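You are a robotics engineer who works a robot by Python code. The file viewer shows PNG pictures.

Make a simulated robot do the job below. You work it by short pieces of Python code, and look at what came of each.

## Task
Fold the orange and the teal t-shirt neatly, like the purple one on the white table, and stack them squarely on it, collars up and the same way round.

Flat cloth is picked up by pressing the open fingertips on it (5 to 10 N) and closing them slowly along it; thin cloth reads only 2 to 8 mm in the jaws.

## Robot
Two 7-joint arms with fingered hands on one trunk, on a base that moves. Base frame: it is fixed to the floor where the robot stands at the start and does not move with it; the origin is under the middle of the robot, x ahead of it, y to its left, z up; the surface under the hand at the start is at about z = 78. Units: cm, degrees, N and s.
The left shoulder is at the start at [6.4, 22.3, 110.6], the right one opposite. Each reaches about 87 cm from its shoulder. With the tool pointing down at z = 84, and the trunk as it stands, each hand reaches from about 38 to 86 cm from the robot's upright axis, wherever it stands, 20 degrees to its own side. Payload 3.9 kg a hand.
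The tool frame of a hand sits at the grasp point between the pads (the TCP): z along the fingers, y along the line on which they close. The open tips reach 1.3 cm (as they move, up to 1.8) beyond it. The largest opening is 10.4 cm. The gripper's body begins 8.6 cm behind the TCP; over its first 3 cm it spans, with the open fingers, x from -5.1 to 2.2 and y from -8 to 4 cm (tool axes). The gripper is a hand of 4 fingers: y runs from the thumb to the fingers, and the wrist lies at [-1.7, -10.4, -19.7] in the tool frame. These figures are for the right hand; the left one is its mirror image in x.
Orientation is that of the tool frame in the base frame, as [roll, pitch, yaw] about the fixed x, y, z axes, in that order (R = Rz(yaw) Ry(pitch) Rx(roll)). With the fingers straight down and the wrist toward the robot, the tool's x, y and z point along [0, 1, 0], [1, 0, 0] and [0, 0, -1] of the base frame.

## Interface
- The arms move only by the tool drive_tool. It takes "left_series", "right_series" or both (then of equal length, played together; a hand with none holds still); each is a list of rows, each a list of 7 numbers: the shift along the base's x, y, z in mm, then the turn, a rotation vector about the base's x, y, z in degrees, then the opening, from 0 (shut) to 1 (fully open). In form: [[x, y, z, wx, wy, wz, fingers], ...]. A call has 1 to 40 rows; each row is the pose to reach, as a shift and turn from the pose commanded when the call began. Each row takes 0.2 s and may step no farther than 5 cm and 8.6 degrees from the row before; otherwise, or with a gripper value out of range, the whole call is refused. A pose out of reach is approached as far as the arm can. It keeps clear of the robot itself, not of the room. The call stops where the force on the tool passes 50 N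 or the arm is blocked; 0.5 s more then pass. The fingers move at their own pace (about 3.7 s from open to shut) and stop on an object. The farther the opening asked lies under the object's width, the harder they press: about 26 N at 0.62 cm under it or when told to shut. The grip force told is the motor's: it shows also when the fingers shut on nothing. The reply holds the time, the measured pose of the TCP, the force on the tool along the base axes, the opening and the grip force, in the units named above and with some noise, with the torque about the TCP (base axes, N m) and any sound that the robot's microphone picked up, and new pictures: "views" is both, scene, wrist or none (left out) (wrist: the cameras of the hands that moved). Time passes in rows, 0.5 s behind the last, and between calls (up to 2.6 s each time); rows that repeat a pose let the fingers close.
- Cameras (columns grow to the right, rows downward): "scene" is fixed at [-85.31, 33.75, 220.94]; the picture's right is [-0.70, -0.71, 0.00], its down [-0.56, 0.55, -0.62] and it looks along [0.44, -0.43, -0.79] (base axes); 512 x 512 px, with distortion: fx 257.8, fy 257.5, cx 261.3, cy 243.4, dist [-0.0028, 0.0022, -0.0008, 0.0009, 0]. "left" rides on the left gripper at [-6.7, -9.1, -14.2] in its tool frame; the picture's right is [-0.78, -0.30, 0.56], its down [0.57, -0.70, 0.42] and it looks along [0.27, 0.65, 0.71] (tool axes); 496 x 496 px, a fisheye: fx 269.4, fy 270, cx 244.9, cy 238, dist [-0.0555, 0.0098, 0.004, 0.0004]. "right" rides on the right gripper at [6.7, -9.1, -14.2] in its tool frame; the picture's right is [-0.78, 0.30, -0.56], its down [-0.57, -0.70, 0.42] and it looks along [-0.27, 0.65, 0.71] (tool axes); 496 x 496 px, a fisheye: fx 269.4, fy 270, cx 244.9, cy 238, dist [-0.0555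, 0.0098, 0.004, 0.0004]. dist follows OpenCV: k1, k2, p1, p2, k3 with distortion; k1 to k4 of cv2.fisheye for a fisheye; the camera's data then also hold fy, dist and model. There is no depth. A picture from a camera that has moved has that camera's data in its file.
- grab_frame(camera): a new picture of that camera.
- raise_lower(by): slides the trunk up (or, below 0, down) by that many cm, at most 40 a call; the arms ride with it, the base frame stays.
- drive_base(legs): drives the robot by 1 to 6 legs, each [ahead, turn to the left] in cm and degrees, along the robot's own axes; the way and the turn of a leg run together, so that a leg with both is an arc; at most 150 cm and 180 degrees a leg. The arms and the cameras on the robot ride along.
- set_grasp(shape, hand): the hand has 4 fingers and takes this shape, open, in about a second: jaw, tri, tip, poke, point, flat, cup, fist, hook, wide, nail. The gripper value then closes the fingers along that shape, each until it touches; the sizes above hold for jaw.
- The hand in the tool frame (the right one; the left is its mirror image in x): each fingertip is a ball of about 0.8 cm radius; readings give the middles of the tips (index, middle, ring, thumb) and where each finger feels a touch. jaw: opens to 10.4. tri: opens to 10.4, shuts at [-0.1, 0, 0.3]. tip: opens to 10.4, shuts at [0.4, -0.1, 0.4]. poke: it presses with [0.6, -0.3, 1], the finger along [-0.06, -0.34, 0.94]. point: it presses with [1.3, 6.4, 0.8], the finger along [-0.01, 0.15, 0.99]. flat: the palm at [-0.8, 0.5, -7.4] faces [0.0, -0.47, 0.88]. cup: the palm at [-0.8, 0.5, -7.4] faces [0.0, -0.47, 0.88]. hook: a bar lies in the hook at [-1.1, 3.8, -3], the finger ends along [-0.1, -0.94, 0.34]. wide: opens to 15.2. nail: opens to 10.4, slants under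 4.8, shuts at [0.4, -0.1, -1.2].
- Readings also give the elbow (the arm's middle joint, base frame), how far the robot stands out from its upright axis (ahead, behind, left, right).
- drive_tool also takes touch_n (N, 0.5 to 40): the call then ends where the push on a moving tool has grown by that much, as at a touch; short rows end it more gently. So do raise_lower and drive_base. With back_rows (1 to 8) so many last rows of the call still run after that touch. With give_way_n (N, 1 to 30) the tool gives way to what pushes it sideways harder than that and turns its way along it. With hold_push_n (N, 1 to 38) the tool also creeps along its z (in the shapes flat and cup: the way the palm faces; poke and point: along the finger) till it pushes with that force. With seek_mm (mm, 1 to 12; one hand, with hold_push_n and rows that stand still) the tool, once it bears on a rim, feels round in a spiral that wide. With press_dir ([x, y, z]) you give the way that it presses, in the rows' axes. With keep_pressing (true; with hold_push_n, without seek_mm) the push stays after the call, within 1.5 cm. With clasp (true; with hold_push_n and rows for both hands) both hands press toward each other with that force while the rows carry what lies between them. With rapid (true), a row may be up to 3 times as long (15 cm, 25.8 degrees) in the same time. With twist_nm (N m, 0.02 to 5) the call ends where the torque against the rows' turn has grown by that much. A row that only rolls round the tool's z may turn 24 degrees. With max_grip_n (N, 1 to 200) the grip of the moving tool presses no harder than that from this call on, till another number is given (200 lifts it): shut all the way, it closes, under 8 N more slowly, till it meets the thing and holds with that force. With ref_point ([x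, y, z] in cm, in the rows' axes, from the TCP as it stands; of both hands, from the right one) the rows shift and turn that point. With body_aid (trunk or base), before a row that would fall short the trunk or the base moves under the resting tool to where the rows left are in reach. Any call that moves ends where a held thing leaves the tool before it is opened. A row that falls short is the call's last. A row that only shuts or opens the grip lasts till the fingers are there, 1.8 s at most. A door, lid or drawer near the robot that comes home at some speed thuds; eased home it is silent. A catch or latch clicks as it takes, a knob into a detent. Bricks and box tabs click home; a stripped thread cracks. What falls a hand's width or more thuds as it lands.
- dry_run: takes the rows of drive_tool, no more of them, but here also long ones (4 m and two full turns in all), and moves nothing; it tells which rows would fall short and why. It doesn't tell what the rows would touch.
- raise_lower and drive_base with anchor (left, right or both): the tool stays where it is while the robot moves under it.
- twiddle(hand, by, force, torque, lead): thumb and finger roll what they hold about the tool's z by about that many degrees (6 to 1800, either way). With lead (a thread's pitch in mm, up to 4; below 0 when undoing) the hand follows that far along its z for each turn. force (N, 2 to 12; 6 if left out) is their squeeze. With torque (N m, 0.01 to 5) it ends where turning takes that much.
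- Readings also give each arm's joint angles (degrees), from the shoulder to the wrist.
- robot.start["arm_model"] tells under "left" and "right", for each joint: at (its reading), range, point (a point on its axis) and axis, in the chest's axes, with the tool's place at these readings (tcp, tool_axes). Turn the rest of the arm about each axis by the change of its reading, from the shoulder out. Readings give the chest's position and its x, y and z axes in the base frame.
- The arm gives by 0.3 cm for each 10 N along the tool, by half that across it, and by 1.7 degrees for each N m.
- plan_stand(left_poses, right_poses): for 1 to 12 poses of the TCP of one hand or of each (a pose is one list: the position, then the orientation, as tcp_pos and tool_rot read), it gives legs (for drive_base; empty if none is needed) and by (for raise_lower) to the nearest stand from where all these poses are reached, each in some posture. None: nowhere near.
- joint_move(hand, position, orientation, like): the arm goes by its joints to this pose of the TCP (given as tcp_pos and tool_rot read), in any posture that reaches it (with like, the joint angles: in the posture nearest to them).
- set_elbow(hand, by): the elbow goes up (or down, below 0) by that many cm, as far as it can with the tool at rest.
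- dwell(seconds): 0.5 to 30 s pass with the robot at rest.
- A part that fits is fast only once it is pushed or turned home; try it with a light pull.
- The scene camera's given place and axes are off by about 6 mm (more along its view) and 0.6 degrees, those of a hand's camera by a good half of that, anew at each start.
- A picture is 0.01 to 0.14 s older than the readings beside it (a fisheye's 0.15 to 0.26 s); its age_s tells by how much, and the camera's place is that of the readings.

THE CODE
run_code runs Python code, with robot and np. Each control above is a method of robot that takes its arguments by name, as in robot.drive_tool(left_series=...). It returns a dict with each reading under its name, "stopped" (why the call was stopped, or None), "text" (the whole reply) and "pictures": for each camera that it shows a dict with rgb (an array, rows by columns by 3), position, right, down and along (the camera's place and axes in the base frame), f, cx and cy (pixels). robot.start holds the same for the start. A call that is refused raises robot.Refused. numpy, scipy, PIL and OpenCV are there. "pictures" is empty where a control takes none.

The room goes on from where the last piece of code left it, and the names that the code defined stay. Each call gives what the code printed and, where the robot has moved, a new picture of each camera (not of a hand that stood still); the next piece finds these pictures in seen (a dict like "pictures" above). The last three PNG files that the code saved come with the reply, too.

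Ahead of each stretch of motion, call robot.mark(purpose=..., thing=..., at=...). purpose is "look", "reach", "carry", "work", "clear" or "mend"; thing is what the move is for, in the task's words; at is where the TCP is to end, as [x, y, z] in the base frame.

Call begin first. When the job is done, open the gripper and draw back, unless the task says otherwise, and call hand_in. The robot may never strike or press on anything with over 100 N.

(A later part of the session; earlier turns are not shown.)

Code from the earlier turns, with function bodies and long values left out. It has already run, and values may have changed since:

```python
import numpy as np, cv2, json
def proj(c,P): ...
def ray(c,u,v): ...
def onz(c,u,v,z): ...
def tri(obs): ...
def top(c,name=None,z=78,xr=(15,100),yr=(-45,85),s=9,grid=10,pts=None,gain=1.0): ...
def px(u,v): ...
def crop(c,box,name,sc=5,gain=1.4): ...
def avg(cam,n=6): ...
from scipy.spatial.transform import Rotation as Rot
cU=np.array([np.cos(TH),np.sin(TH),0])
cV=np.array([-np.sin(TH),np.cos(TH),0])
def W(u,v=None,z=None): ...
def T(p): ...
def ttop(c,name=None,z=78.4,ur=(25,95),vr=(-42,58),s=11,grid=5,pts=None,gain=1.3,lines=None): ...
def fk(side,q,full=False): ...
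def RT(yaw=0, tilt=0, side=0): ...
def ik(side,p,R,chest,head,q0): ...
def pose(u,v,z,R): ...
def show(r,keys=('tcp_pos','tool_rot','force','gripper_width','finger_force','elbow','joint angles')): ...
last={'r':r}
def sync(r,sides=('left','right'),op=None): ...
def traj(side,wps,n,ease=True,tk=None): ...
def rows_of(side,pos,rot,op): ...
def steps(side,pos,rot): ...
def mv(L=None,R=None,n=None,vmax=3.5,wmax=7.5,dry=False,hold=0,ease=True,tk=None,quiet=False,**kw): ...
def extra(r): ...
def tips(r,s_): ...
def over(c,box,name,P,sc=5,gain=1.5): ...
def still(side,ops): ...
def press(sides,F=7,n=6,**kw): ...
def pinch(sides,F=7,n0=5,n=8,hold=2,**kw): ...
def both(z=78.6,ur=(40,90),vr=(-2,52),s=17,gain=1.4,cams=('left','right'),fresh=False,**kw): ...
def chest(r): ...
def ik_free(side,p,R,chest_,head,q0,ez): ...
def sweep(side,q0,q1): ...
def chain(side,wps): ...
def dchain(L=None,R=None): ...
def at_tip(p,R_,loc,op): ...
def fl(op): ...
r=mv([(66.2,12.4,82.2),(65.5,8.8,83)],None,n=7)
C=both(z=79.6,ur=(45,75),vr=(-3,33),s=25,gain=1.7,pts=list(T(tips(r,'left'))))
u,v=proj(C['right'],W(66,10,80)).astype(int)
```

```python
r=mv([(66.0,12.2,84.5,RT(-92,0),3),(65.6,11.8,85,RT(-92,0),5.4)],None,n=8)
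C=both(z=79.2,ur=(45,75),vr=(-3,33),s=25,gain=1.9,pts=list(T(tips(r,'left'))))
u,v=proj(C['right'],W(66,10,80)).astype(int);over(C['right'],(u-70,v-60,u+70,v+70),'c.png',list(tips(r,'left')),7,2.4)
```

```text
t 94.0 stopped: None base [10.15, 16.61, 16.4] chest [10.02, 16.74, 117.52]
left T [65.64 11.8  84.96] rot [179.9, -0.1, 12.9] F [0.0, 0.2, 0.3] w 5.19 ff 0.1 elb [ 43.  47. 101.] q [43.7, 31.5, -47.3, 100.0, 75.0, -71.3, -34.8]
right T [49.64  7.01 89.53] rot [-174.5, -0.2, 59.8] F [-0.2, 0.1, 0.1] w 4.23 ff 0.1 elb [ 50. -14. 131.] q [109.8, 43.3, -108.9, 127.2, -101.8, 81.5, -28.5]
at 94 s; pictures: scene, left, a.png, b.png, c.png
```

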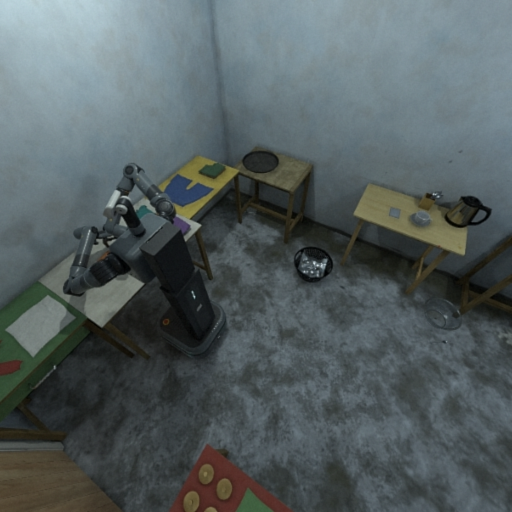

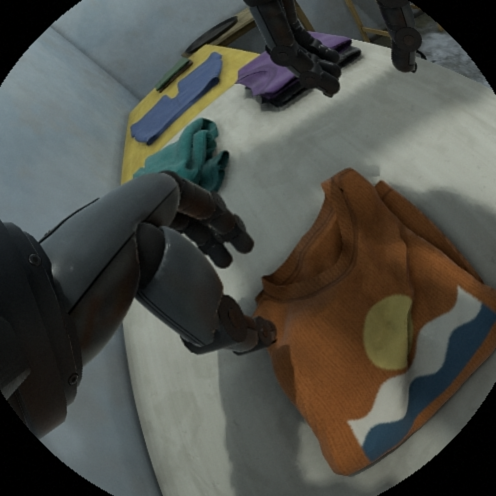

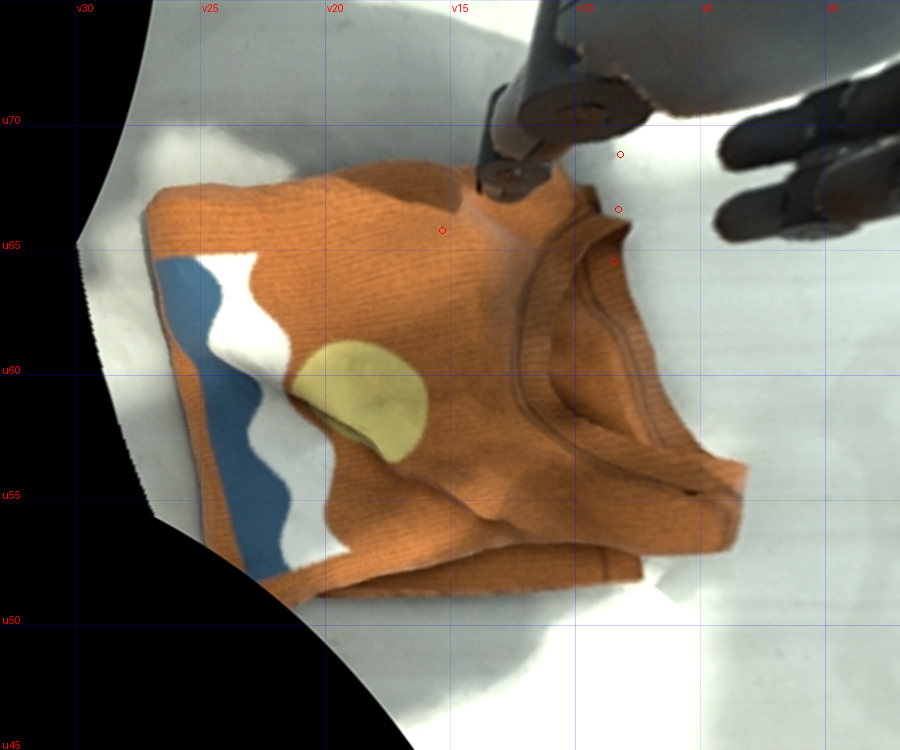

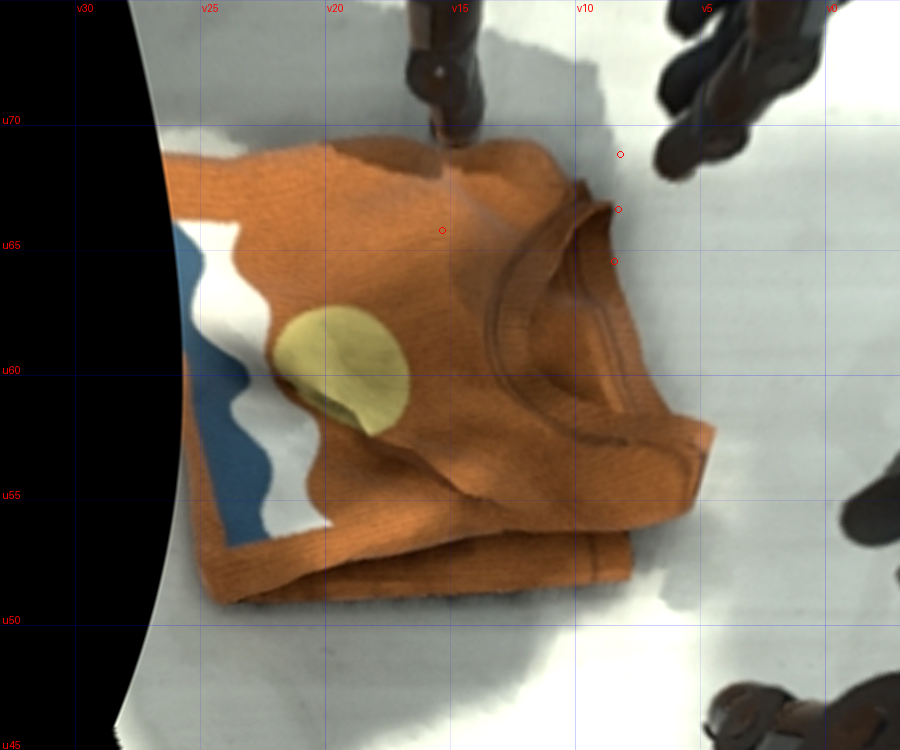

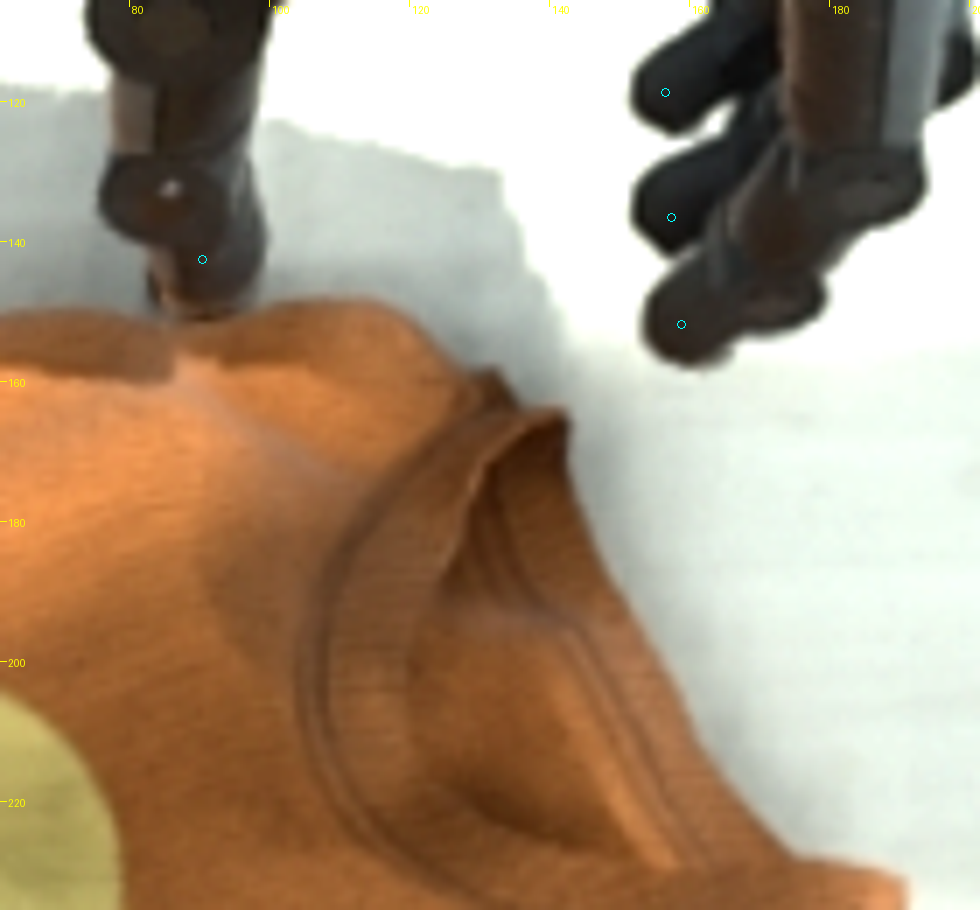

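```python
def stand_after(r,legs,dz=0):
    c=np.array(r['chest position'],float);h=np.radians(r['robot x, y, heading'][2])
    for a,t in legs:
        t=np.radians(t)
        if abs(t)<1e-6: c[:2]+=a*np.array([np.cos(h),np.sin(h)])
        else: c[:2]+=a/t*np.array([np.sin(h+t)-np.sin(h),-np.cos(h+t)+np.cos(h)])
        h+=t
    c[2]+=dz;return c,np.degrees(h)
def track(side,wps,c,h,q):
    q=np.array(q,float)
    for w in wps:
        q,e,pts=ik(side,W(*w[:3]),w[3],c,h,q);Rc=Rot.from_euler('z',h,degrees=True).as_matrix()
        print('   ',side[0],np.round(w[:3]),np.round(q),round(e,1),'elb',np.round(T(pts[3])),'wrist rel',np.round((pts[5]-c)@Rc))
for legs in ([[-14,-22]],[[-10,-35]]):
    c,h=stand_after(r,legs);print(legs,np.round(T(c),1),h-14.9)
    track('left',[(50,0,98,RT(-60,-10)),(35,-17,98,RT(-12,-15)),(42,-17,93,RT(-12,-10)),(49,-17,83.5,RT(-12,0))],c,h,r['left_joint angles'])
    track('right',[(42,-8,98,RT(-15,-10)),(35,-28,98,RT(30,-15)),(42,-28,93,RT(30,-10)),(47,-28,83.5,RT(30,0))],c,h,r['right_joint angles'])
print(robot.plan_stand(left_poses=[pose(35,-17,98,RT(-12,-15)),pose(49,-17,83.5,RT(-12,0))],right_poses=[pose(35,-28,98,RT(30,-15)),pose(47,-28,83.5,RT(30,0))])['text'])
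```

```text
[[-14, -22]] [  0.3  15.9 117.5] -20.5
    l [50  0 98] [ 46.  34. -38. 118.  51. -95.  28.] 0.0 elb [ 40.  37. 103.] wrist rel [48.  8.  2.]
    l [ 35 -17  98] [  70.    4.  -61.   97.   46. -112.   99.] 0.0 elb [ 39.  18. 109.] wrist rel [ 39. -18.   2.]
    l [ 42 -17  93] [  69.    9.  -67.   92.   40. -101.   94.] 0.0 elb [ 40.  20. 108.] wrist rel [ 44. -16.  -3.]
    l [ 49. -17.  84.] [ 65.  10. -79.  80.  27. -84.  96.] 0.0 elb [ 39.  22. 106.] wrist rel [ 47. -14. -14.]
    r [42 -8 98] [ 110.   68. -105.  117.  -97.   58. -111.] 0.0 elb [ 13. -31. 132.] wrist rel [ 41. -10.   2.]
    r [ 35 -28  98] [ 134.   90. -144.  121.  -94.   41. -169.] 8.3 elb [  1. -33. 134.] wrist rel [ 40. -26.  -0.]
    r [ 42 -28  93] [ 123.   77. -144.  110.  -92.   21. -169.] 7.4 elb [  7. -32. 134.] wrist rel [ 44. -27.  -6.]
    r [ 47. -28.  84.] [ 108.   56. -144.   86. -161.  -22.  -91.] 0.6 elb [ 18. -29. 130.] wrist rel [ 54. -34. -15.]
[[-10, -35]] [  4.5  16.3 117.5] -33.5
    l [50  0 98] [  29.   41.  -26.  135.   47. -102.   35.] 0.0 elb [ 45.  36. 100.] wrist rel [42. 16.  2.]
    l [ 35 -17  98] [  74.   21.  -66.  113.   59. -112.  118.] 0.0 elb [ 48.  15. 112.] wrist rel [ 39. -11.   2.]
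    l [ 42 -17  93] [  71.   27.  -73.  109.   50. -103.  112.] 0.0 elb [ 50.  18. 111.] wrist rel [43. -8. -3.]
    l [ 49. -17.  84.] [ 67.  28. -86. 100.  34. -90. 113.] 0.0 elb [ 50.  20. 109.] wrist rel [ 45.  -5. -14.]
    r [42 -8 98] [ 110.   56.  -99.  114.  -96.   57. -114.] 0.0 elb [ 12. -30. 132.] wrist rel [39. -3.  2.]
    r [ 35 -28  98] [ 134.   74. -142.  120.  -90.   30. -169.] 8.6 elb [  1. -30. 138.] wrist rel [ 40. -20.  -1.]
    r [ 42 -28  93] [ 122.   63. -138.  108.  -90.   17. -169.] 7.7 elb [  8. -30. 135.] wrist rel [ 45. -19.  -6.]
    r [ 47. -28.  84.] [ 111.   39. -144.   81. -155.  -26.  -92.] 0.0 elb [ 19. -27. 130.] wrist rel [ 57. -24. -14.]
legs: [[0.0, -90.0], [15.0, 0.0], [0.0, 90.0]]
by: -20.0
at 94 s; pictures: scene
```

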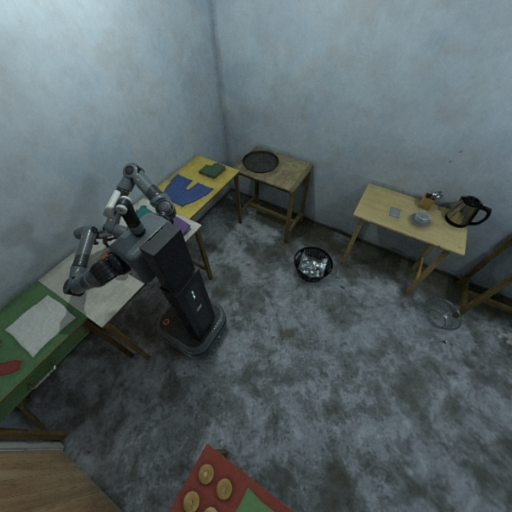

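```python
for legs in ([[-11,-25]],[[-8,-30]]):
    c,h=stand_after(r,legs);print(legs,np.round(T(c),1),h-14.9)
    track('left',[(65.5,13,80,RT(-100)),(62,13,97,RT(-100)),(50,0,98,RT(-60,0)),(35,-17,98,RT(-15,0)),(42,-17,93,RT(-15,0)),(49,-17,83.5,RT(-15,10))],c,h,r['left_joint angles'])
    track('right',[(54.5,10.7,80,RT(-55)),(51,10.7,97,RT(-55)),(42,-8,98,RT(-15,0)),(35,-28,98,RT(30,0)),(42,-28,93,RT(30,0)),(47,-28,83.5,RT(30,10))],c,h,[60,25,-70,100,45,-85,120])
```

```text
[[-11, -25]] [  3.3  15.7 117.5] -23.500000000000004
    l [66. 13. 80.] [ 31.  49. -31.  88.  86. -69. -54.] 0.0 elb [ 41.  45. 102.] wrist rel [ 57.  33. -18.]
    l [62 13 97] [ 35.  61. -21. 108.  95. -80. -36.] 0.0 elb [ 42.  48. 108.] wrist rel [54. 32. -1.]
    l [50  0 98] [ 34.  40. -36. 132.  42. -88.  32.] 0.0 elb [ 42.  40. 101.] wrist rel [42. 12.  0.]
    l [ 35 -17  98] [  77.   10.  -74.  109.   42. -112.  112.] 0.0 elb [ 44.  17. 112.] wrist rel [ 32. -17.   0.]
    l [ 42 -17  93] [  74.   16.  -78.  104.   38. -100.  107.] 0.0 elb [ 45.  20. 111.] wrist rel [ 38. -14.  -5.]
    l [ 49. -17.  84.] [ 70.  17. -92.  92.  23. -86. 111.] 0.0 elb [ 45.  21. 108.] wrist rel [ 41. -12. -16.]
    r [54. 11. 80.] [ 68.   0. -88.  79.  37. -99. 127.] 0.0 elb [ 29. -11. 106.] wrist rel [ 39.  20. -18.]
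    r [51. 11. 97.] [  88.   12.  -79.  102.   60. -112.  134.] 0.0 elb [ 31. -15. 117.] wrist rel [36. 18. -1.]
    r [42 -8 98] [  31.   38.  -43.  141.   23. -106.   60.] 0.0 elb [ 11. -28.  99.] wrist rel [35. -9.  0.]
    r [ 35 -28  98] [  10.   35.   13.  130.   69. -104.  -21.] 0.0 elb [  1. -26.  95.] wrist rel [ 42. -37.   0.]
    r [ 42 -28  93] [ 15.  33.   2. 117.  60. -95. -25.] 0.0 elb [  5. -26.  95.] wrist rel [ 48. -34.  -5.]
    r [ 47. -28.  84.] [ 12.  26.  -1. 103.  59. -77. -40.] 0.0 elb [  5. -22.  93.] wrist rel [ 51. -35. -16.]
[[-8, -30]] [  6.3  15.4 117.5] -28.5
    l [66. 13. 80.] [ 18.  56. -24. 101.  86. -67. -49.] 0.0 elb [ 43.  47. 103.] wrist rel [ 51.  37. -18.]
    l [62 13 97] [ 20.  68. -10. 118.  97. -77. -33.] 0.0 elb [ 44.  50. 109.] wrist rel [48. 35. -1.]
    l [50  0 98] [ 27.  44. -33. 141.  39. -91.  37.] 0.0 elb [ 45.  40. 100.] wrist rel [38. 14.  0.]
    l [ 35 -17  98] [  83.   15.  -77.  115.   51. -112.  124.] 0.0 elb [ 48.  14. 115.] wrist rel [ 30. -16.   0.]
    l [ 42 -17  93] [  79.   22.  -83.  112.   45. -101.  118.] 0.0 elb [ 50.  18. 114.] wrist rel [ 36. -12.  -5.]
    l [ 49. -17.  84.] [ 75.  22. -98. 101.  28. -89. 121.] 0.0 elb [ 50.  19. 111.] wrist rel [ 39. -10. -16.]
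    r [54. 11. 80.] [  68.   -3.  -90.   81.   36. -100.  128.] 0.0 elb [ 29. -11. 105.] wrist rel [ 35.  22. -18.]
    r [51. 11. 97.] [  90.    8.  -80.  104.   61. -112.  136.] 0.0 elb [ 32. -15. 118.] wrist rel [31. 20. -1.]
    r [42 -8 98] [  26.   25.  -44.  141.   13. -111.   50.] 0.0 elb [ 11. -23.  94.] wrist rel [33. -8.  0.]
    r [ 35 -28  98] [  13.   26.   12.  132.   64. -112.  -24.] 0.0 elb [  4. -23.  93.] wrist rel [ 42. -34.   0.]
    r [ 42 -28  93] [  17.   24.    2.  119.   55. -101.  -28.] 0.0 elb [  7. -23.  93.] wrist rel [ 48. -31.  -5.]
    r [ 47. -28.  84.] [ 13.  18.  -0. 105.  54. -83. -43.] 0.0 elb [  6. -20.  91.] wrist rel [ 51. -31. -16.]
at 94 s; pictures: none, as the robot has not moved
```

```python
robot.mark(purpose='reach',thing='folded orange t-shirt, collar end',at=list(W(54.5,10.7,80)))
r=robot.raise_lower(by=7,anchor='left');show(r)
r=robot.drive_base(legs=[[-12,-22]],anchor='left');show(r);last['r']=r;sync(r)
ch,hd=chest(r)
q1,e,_=ik('right',W(53,10.5,89),RT(-55),ch,hd,np.array([68,5,-85,85,40,-95,127.]));print(np.round(q1),e)
sweep('right',r['right_joint angles'],q1)
```

```text
t 95.6 stopped: None base [10.15, 16.61, 16.4] chest [10.05, 16.74, 124.6]
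left T [65.63 11.79 84.93] rot [179.9, -0.1, 12.9] F [0.2, 0.1, 0.3] w 5.19 ff 0.1 elb [ 42.  46. 106.] q [40.4, 28.7, -51.3, 92.7, 72.6, -65.2, -41.1]
right T [49.66  6.95 96.45] rot [-174.5, -0.2, 59.8] F [-0.2, 0.6, 0.2] w 4.23 ff 0.1 elb [ 50. -14. 138.] q [109.5, 43.2, -108.9, 127.1, -102.1, 81.5, -28.4]
t 99.5 stopped: None base [-2.21, 15.8, -6.0] chest [-1.94, 15.65, 124.58]
left T [65.5  11.56 85.02] rot [179.9, 0.1, 12.6] F [0.2, -0.4, 0.2] w 5.19 ff 0.2 elb [ 40.  43. 109.] q [34.7, 43.8, -35.8, 83.2, 81.6, -64.0, -48.0]
right T [32.61 -3.96 96.48] rot [-174.5, -0.1, 37.5] F [-0.2, 0.1, 0.1] w 4.23 ff 0.0 elb [ 25. -24. 138.] q [109.4, 43.2, -108.6, 127.0, -101.9, 81.8, -28.6]
[  69.    6.  -87.   85.   39. -102.  130.] 9.700017846831066e-05
[33. -4. 95.] [ 36.   6. 112.] 95.2
[30. 10. 94.] [ 38.   8. 112.] 93.9
[32. 22. 98.] [ 38.   9. 110.] 97.5
[ 38.  29. 103.] [ 37.  11. 108.] 102.7
[ 47.  32. 106.] [ 36.  16. 107.] 106.0
[ 55.  29. 105.] [ 37.  21. 108.] 105.4
[ 60.  23. 101.] [ 43.  25. 109.] 100.7
[59. 16. 94.] [ 49.  25. 108.] 93.8
[53. 10. 88.] [ 53.  22. 103.] 87.7
at 100 s; pictures: scene, right
```

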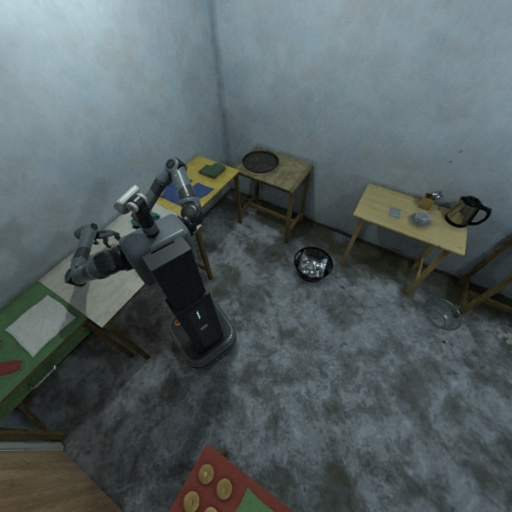

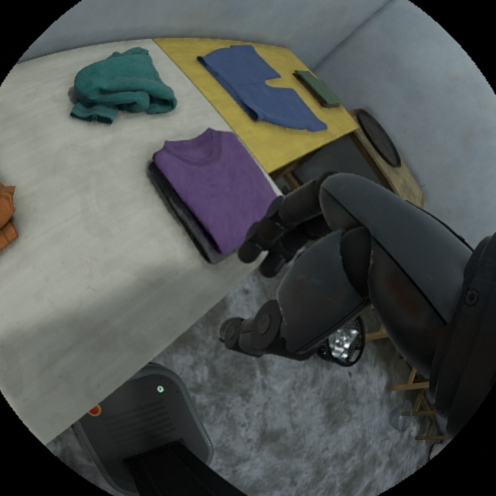

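```python
RS=avg('right',4)
ttop(RS,'a.png',z=81.5,ur=(28,60),vr=(-40,-5),s=26,gain=1.7)
crop(RS,(55,30,200,140),'b.png',7,1.8)
for tgt in [(44,-6,93,RT(-30)),(46,-2,92,RT(-40))]:
    q1,e,_=ik('right',W(*tgt[:3]),tgt[3],ch,hd,np.array([68,25,-75,105,40,-95,100.]));print(np.round(q1),e)
    sweep('right',r['right_joint angles'],q1)
```

```text
[ 55.  51. -82. 130.  23. -90. 104.] 0.0008207501622006718
[33. -4. 95.] [ 36.   6. 112.] 95.2
[28.  8. 94.] [ 35.   6. 112.] 94.5
[27. 18. 99.] [ 35.   5. 111.] 99.1
[ 31.  23. 105.] [ 33.   5. 110.] 105.3
[ 39.  23. 109.] [ 31.   6. 109.] 109.1
[ 46.  19. 109.] [ 30.   8. 110.] 109.5
[ 50.  11. 105.] [ 32.   9. 111.] 105.2
[50.  2. 98.] [ 36.   8. 110.] 98.4
[44. -6. 92.] [ 39.   4. 107.] 91.7
[ 57.  38. -83. 121.  25. -99. 114.] 0.0005650920297054647
[33. -4. 95.] [ 36.   6. 112.] 95.2
[28.  9. 94.] [ 36.   7. 112.] 94.3
[28. 20. 99.] [ 35.   6. 111.] 98.9
[ 33.  26. 105.] [ 33.   7. 109.] 105.2
[ 40.  26. 109.] [ 31.   9. 109.] 108.6
[ 48.  21. 109.] [ 31.  12. 110.] 108.9
[ 53.  14. 104.] [ 34.  14. 111.] 104.3
[52.  6. 97.] [ 39.  13. 110.] 97.2
[46. -2. 91.] [ 43.   9. 106.] 90.7
at 100 s; pictures: a.png, b.png
```

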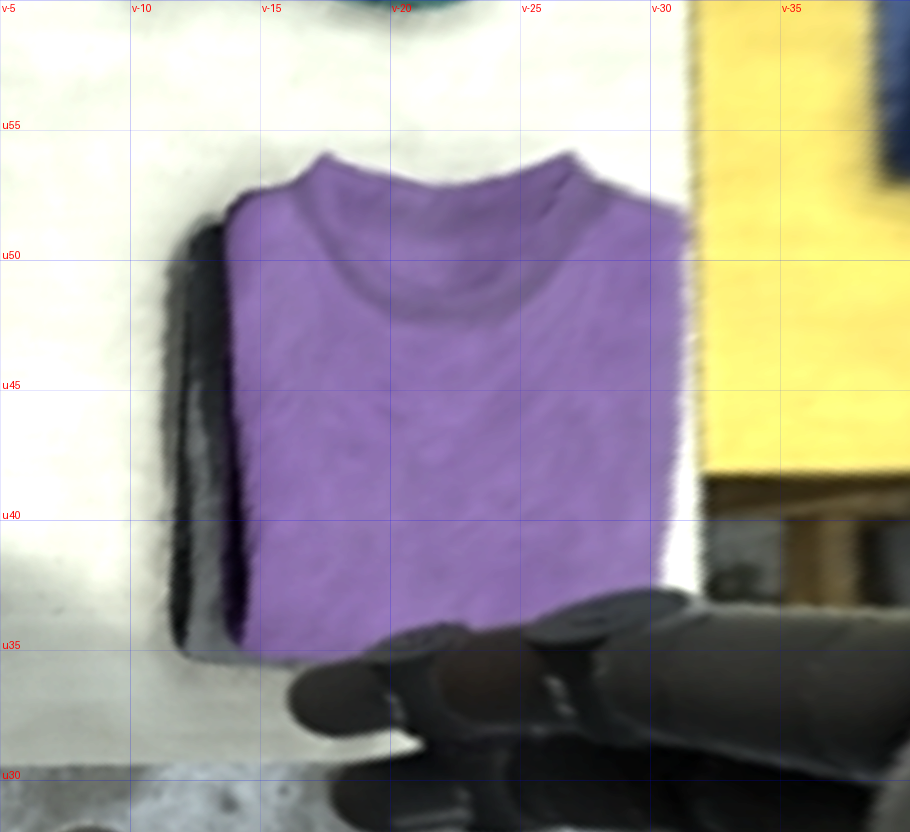

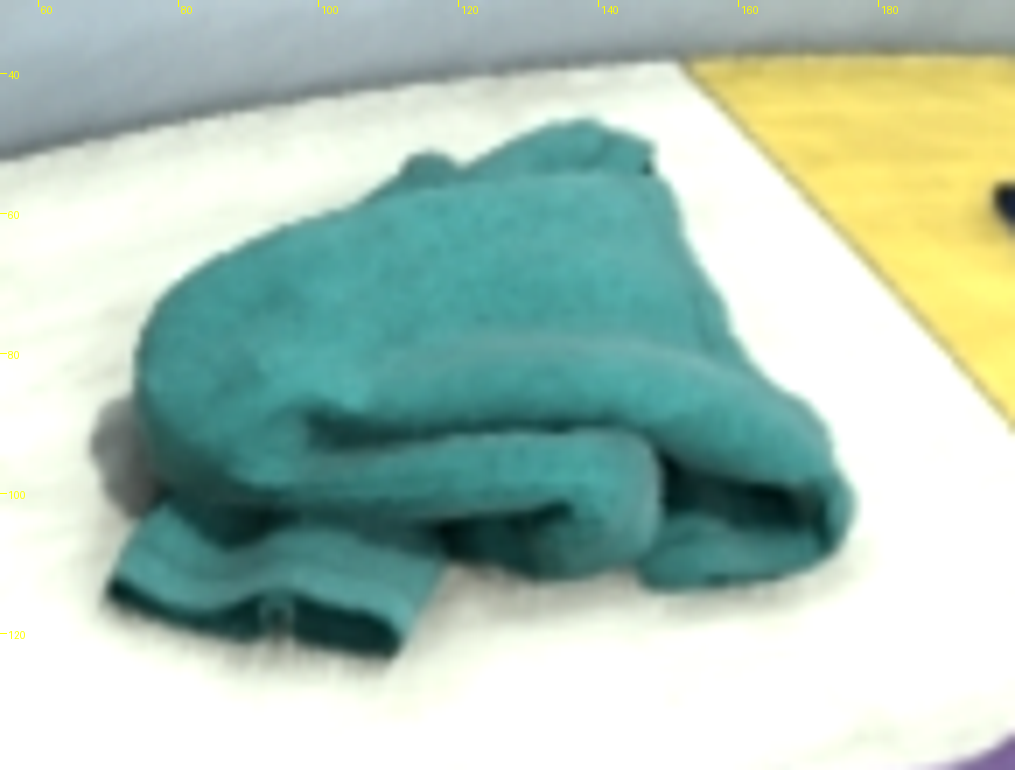

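```python
p=pose(44,-6,93,RT(-30))
r=robot.joint_move(hand='right',position=p[:3],orientation=p[3:],like=[58,48,-82,130,25,-90,104]);show(r);last['r']=r;sync(r,('right',))
Lw=[(65.6,12.4,84.8,RT(-96),4.6),(65.3,13.2,84,RT(-100),4.6)]
Rw=[(51,5,88,RT(-45),4.4),(54.6,11,84,RT(-52),4.4)]
d=mv(Lw,Rw,dry=True)
if 'every row' in d['text']:
    r=mv(Lw,Rw)
    C=both(z=79.2,ur=(45,75),vr=(-3,33),s=25,gain=1.9,pts=list(T(tips(r,'left')))+list(T(tips(r,'right'))))
```

```text
t 103.5 stopped: None base [-2.21, 15.8, -6.0] chest [-1.94, 15.63, 124.58]
left T [65.49 11.57 85.02] rot [179.9, 0.1, 12.6] F [0.2, -0.1, -0.3] w 5.19 ff 0.1 elb [ 40.  43. 109.] q [34.8, 43.7, -35.9, 83.2, 81.6, -64.1, -48.0]
right T [44.05 -5.97 92.95] rot [-179.7, 0.1, 74.9] F [0.0, 0.3, -0.1] w 4.23 ff 0.0 elb [ 16. -32. 117.] q [57.1, 52.0, -84.1, 130.5, 24.2, -88.7, 105.4]
rows 10 [[0.3, 1.0], [3.2, 3.8]] every row is in reach
left fingertips at the last pose, as now bent (base frame): [[59.0, 26.1, 83.6], [61.1, 26.1, 83.6], [63.3, 26.3, 84.0], [59.4, 33.0, 83.7]]
right fingertips at the last pose, as now bent (base frame): [[52.8, 23.6, 83.7], [51.6, 22.0, 83.7], [50.3, 20.3, 84.0], [47.5, 26.4, 83.7]]
t 106.1 stopped: None base [-2.21, 15.8, -6.0] chest [-1.94, 15.63, 124.52]
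left T [65.3  13.27 83.96] rot [-180.0, 0.1, 4.9] F [-0.1, 0.0, 0.2] w 4.64 ff 0.0 elb [ 40.  43. 109.] q [35.6, 43.6, -35.4, 79.1, 86.2, -68.3, -59.2]
right T [54.58 10.94 84.04] rot [179.7, 0.1, 52.9] F [-0.3, 0.0, 0.2] w 4.35 ff 0.2 elb [ 27. -10. 110.] q [61.3, 0.5, -86.4, 74.1, 28.8, -96.2, 122.4]
at 106 s; pictures: scene, right, left, a.png, b.png
```

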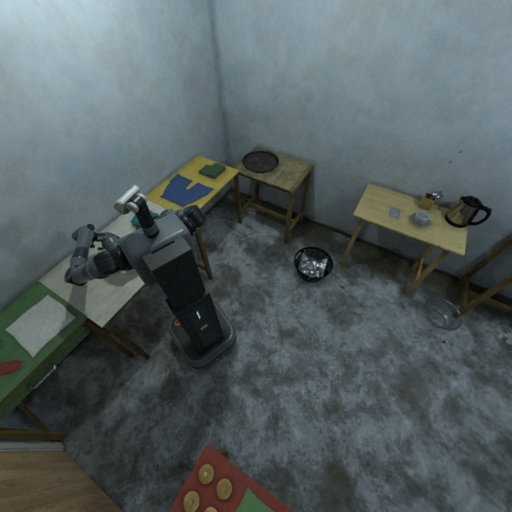

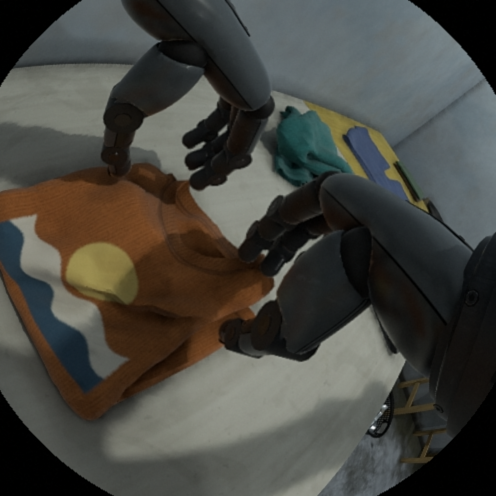

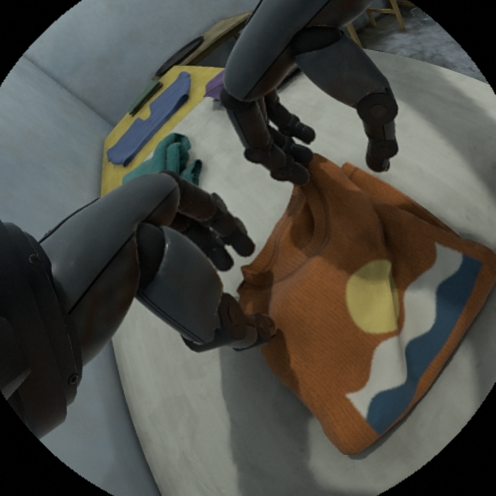

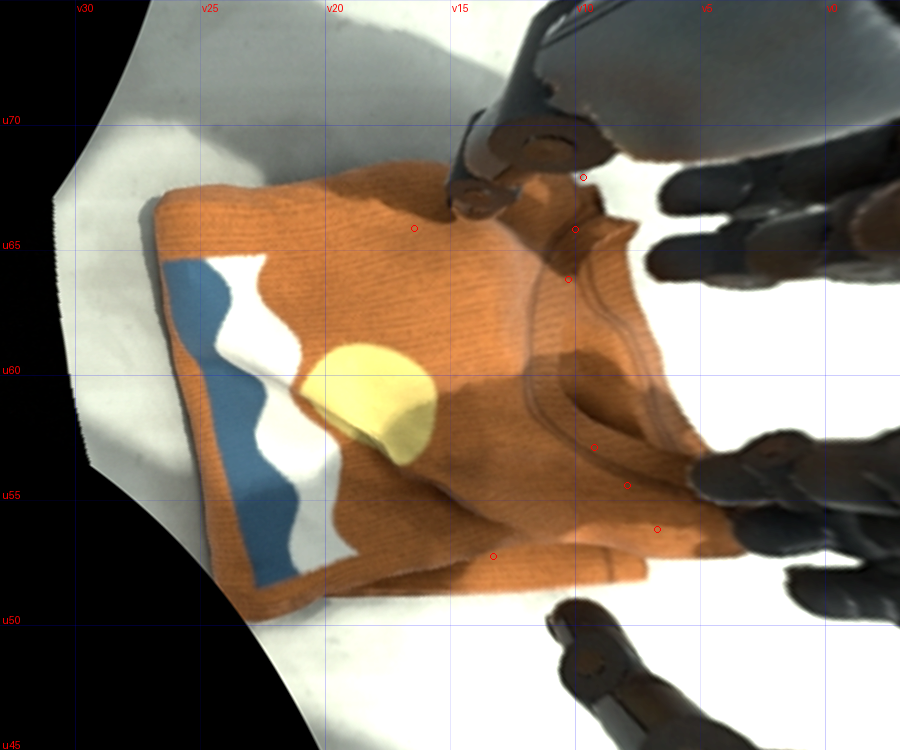

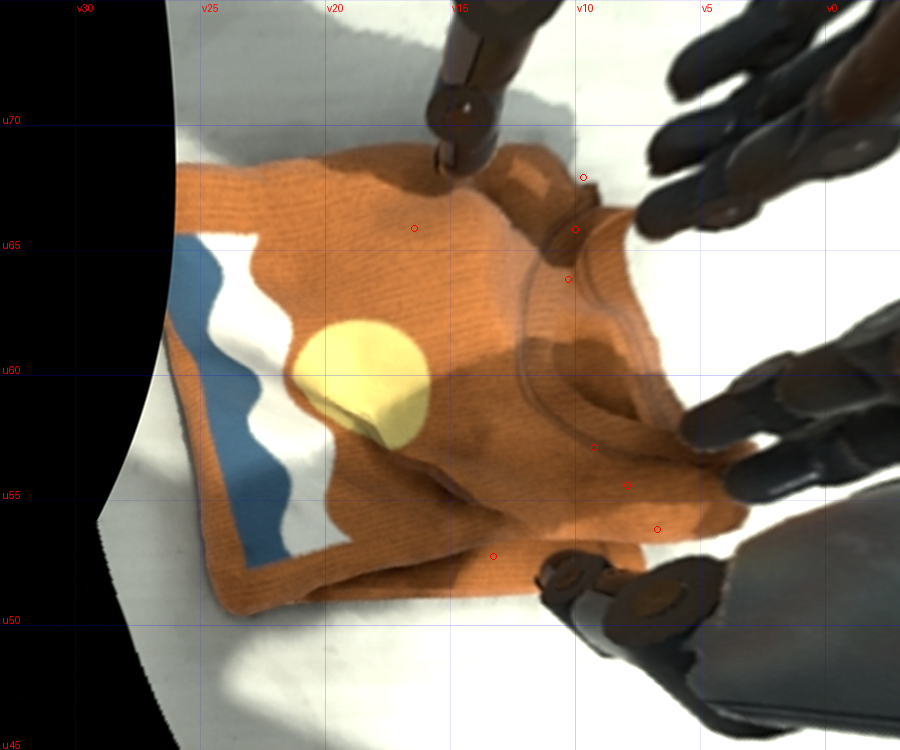

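```python
r=mv([(65.3,13.3,81.2)],[(54.6,11.2,80.7)],n=4,quiet=True)
r=pinch(('left','right'),9,n0=7,n=12);show(r);extra(r)
C=both(z=79.2,ur=(45,75),vr=(-3,33),s=25,gain=1.9,pts=list(T(tips(r,'left')))+list(T(tips(r,'right'))))
```

```text
t 113.8 stopped: None base [-2.21, 15.8, -6.0] chest [-2.14, 15.58, 124.63]
left T [65.21 13.2  80.14] rot [179.8, -0.2, 4.9] F [-1.4, -1.0, 9.0] w 1.19 ff 25.8 elb [ 40.  41. 108.] q [35.3, 39.9, -36.7, 72.5, 85.5, -65.6, -64.2]
right T [54.69 11.1  79.77] rot [179.1, -0.2, 53.0] F [3.3, 0.1, 8.7] w 1.13 ff 25.4 elb [ 27.  -8. 110.] q [61.5, -2.9, -93.2, 66.1, 30.8, -89.1, 125.6]
   left_force: [-1.4, -1.0, 9.0]
   left_mean force: [-0.71, -0.47, 7.45]
   left_moment: [-0.01, 0.0, 0.0]
   left_fingertips: [[-0.73, 1.29, 0.3], [1.07, 1.5, 0.26], [3.02, 0.97, -0.04], [-0.08, -0.55, -0.03]]
   right_force: [3.3, 0.1, 8.7]
   right_mean force: [1.55, -0.26, 7.66]
   right_moment: [-0.08, -0.16, 0.03]
   right_fingertips: [[0.82, 1.38, 0.36], [-1.06, 1.43, 0.31], [-3.05, 0.85, 0.03], [0.19, -0.21, -0.04]]
   left joints allow a turn about the tool's z of: [40.0, -30.0]
   right joints allow a turn about the tool's z of: [20.0, -160.0]
at 117 s; pictures: scene, right, left, a.png, b.png
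```

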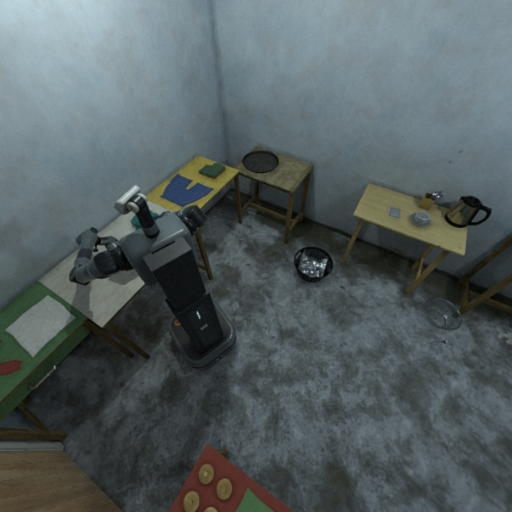

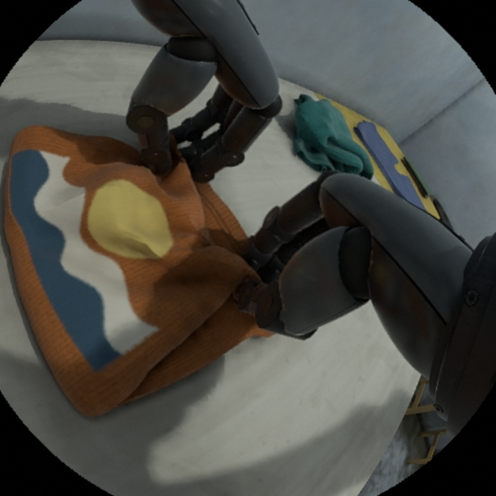

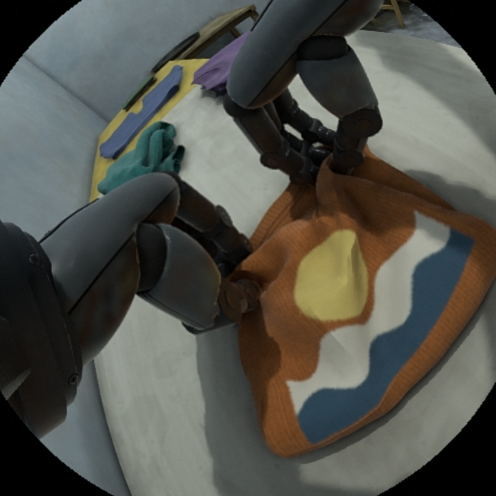

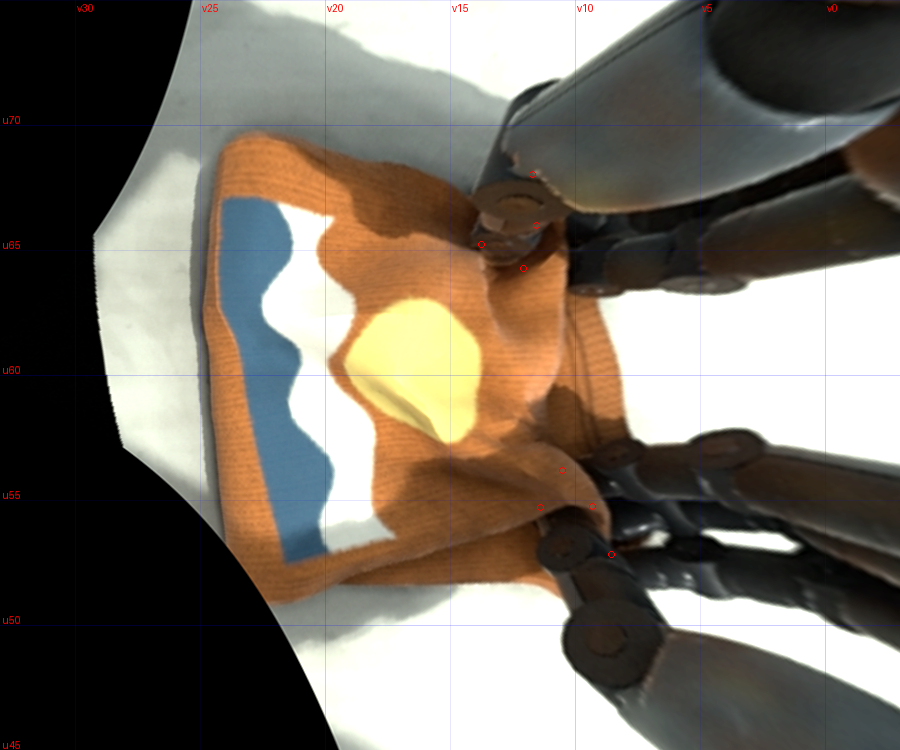

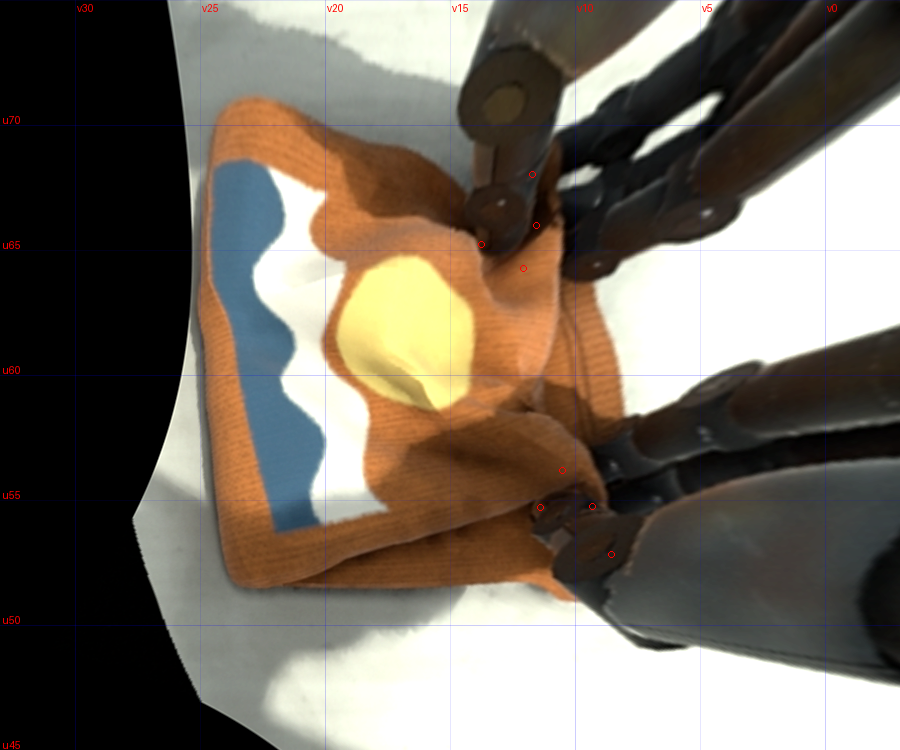

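```python
def pair(u,v,ang,z,dz=0.8,df=0,tilt=0,half=5.3,yl=-13,yr=35):
    a=np.radians(ang);f=np.array([np.cos(a),np.sin(a)]);l=np.array([-f[1],f[0]]);c=np.array([u,v])
    pl=c+half*l-df/2*f;pr=c-half*l+df/2*f
    Rt=Rot.from_rotvec(-np.radians(tilt)*(l[0]*cU+l[1]*cV)).as_matrix()
    return (pl[0],pl[1],z,Rt@RT(ang+yl)),(pr[0],pr[1],z+dz,Rt@RT(ang+yr))
A=[pair(59.8,14.5,-87,86,0,1.2),pair(59,18,-87,92,.5,.5),pair(55,15,-75,98,.8),pair(47,3,-48,99.5,.8)]
B=[pair(38,-12,-20,99.5),pair(33.5,-23,0,98),pair(35,-23,0,95),pair(40,-23,0,92,.4,.6),pair(44.5,-23,0,88,0,1.2),pair(46.4,-23,0,84.2,-.4,1.6)]
ok=dchain([a[0] for a in A+B],[a[1] for a in A+B])
d=mv([a[0] for a in A],[a[1] for a in A],dry=True,vmax=3)
```

```text
['every row is in reach']
rows 21 [[2.5, 5.6], [2.9, 5.6]] every row is in reach
left fingertips at the last pose, as now bent (base frame): [[47.9, 18.0, 98.6], [49.4, 19.2, 98.6], [50.4, 20.9, 98.9], [47.1, 19.9, 98.9]]
right fingertips at the last pose, as now bent (base frame): [[43.0, 11.4, 99.4], [43.0, 9.5, 99.5], [42.6, 7.6, 99.8], [41.3, 10.7, 99.9]]
at 119 s; pictures: scene
```

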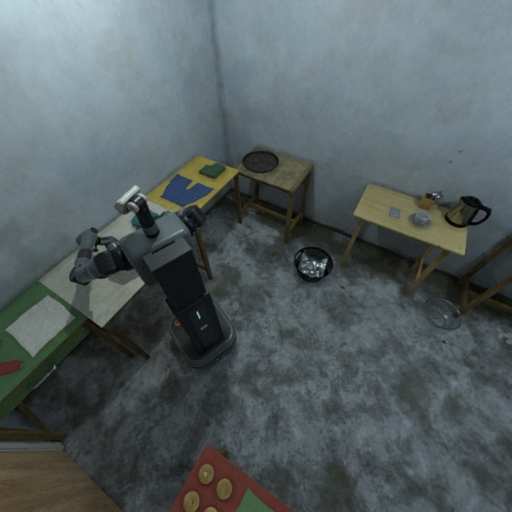

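```python
robot.mark(purpose='carry',thing='folded orange t-shirt onto the purple one',at=list(W(46.4,-23,84)))
r=mv([a[0] for a in A],[a[1] for a in A],vmax=3);extra(r)
C={k:avg(k,3) for k in('left','right','scene')}
crop(C['left'],(150,100,496,496),'a.png',2.5,1.8);crop(C['right'],(0,100,346,496),'b.png',2.5,1.8);crop(C['scene'],(80,170,220,290),'c.png',6,1.8)
```

```text
left resync, off by 0.62
t 124.3 stopped: None base [-2.21, 15.8, -6.0] chest [-1.94, 15.65, 124.55]
left T [51.07  6.68 98.91] rot [-179.9, 0.3, 43.7] F [-0.2, -0.5, -0.2] w 0.67 ff 25.8 elb [ 37.  49. 110.] q [26.0, 53.6, -37.4, 132.8, 46.2, -71.4, 25.6]
right T [42.9  -0.52 99.75] rot [-179.2, 0.1, 91.7] F [0.0, 0.5, 0.0] w 0.78 ff 26.3 elb [ 20. -31. 129.] q [86.0, 55.8, -97.9, 139.6, 39.1, -75.9, 106.5]
   left_force: [-0.2, -0.5, -0.2]
   left_moment: [0.03, -0.02, -0.01]
   left_fingertips: [[-0.82, 1.22, 0.36], [1.08, 1.42, 0.35], [2.98, 0.63, 0.06], [0.22, -0.6, 0.16]]
   right_force: [0.0, 0.5, 0.0]
   right_moment: [-0.03, -0.01, -0.01]
   right_fingertips: [[0.79, 1.28, 0.43], [-1.16, 1.37, 0.36], [-2.95, 0.77, 0.0], [0.2, -0.28, -0.01]]
   left joints allow a turn about the tool's z of: [210.0, -30.0]
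   right joints allow a turn about the tool's z of: [30.0, -60.0]
at 129 s; pictures: scene, right, left, a.png, b.png, c.png
```

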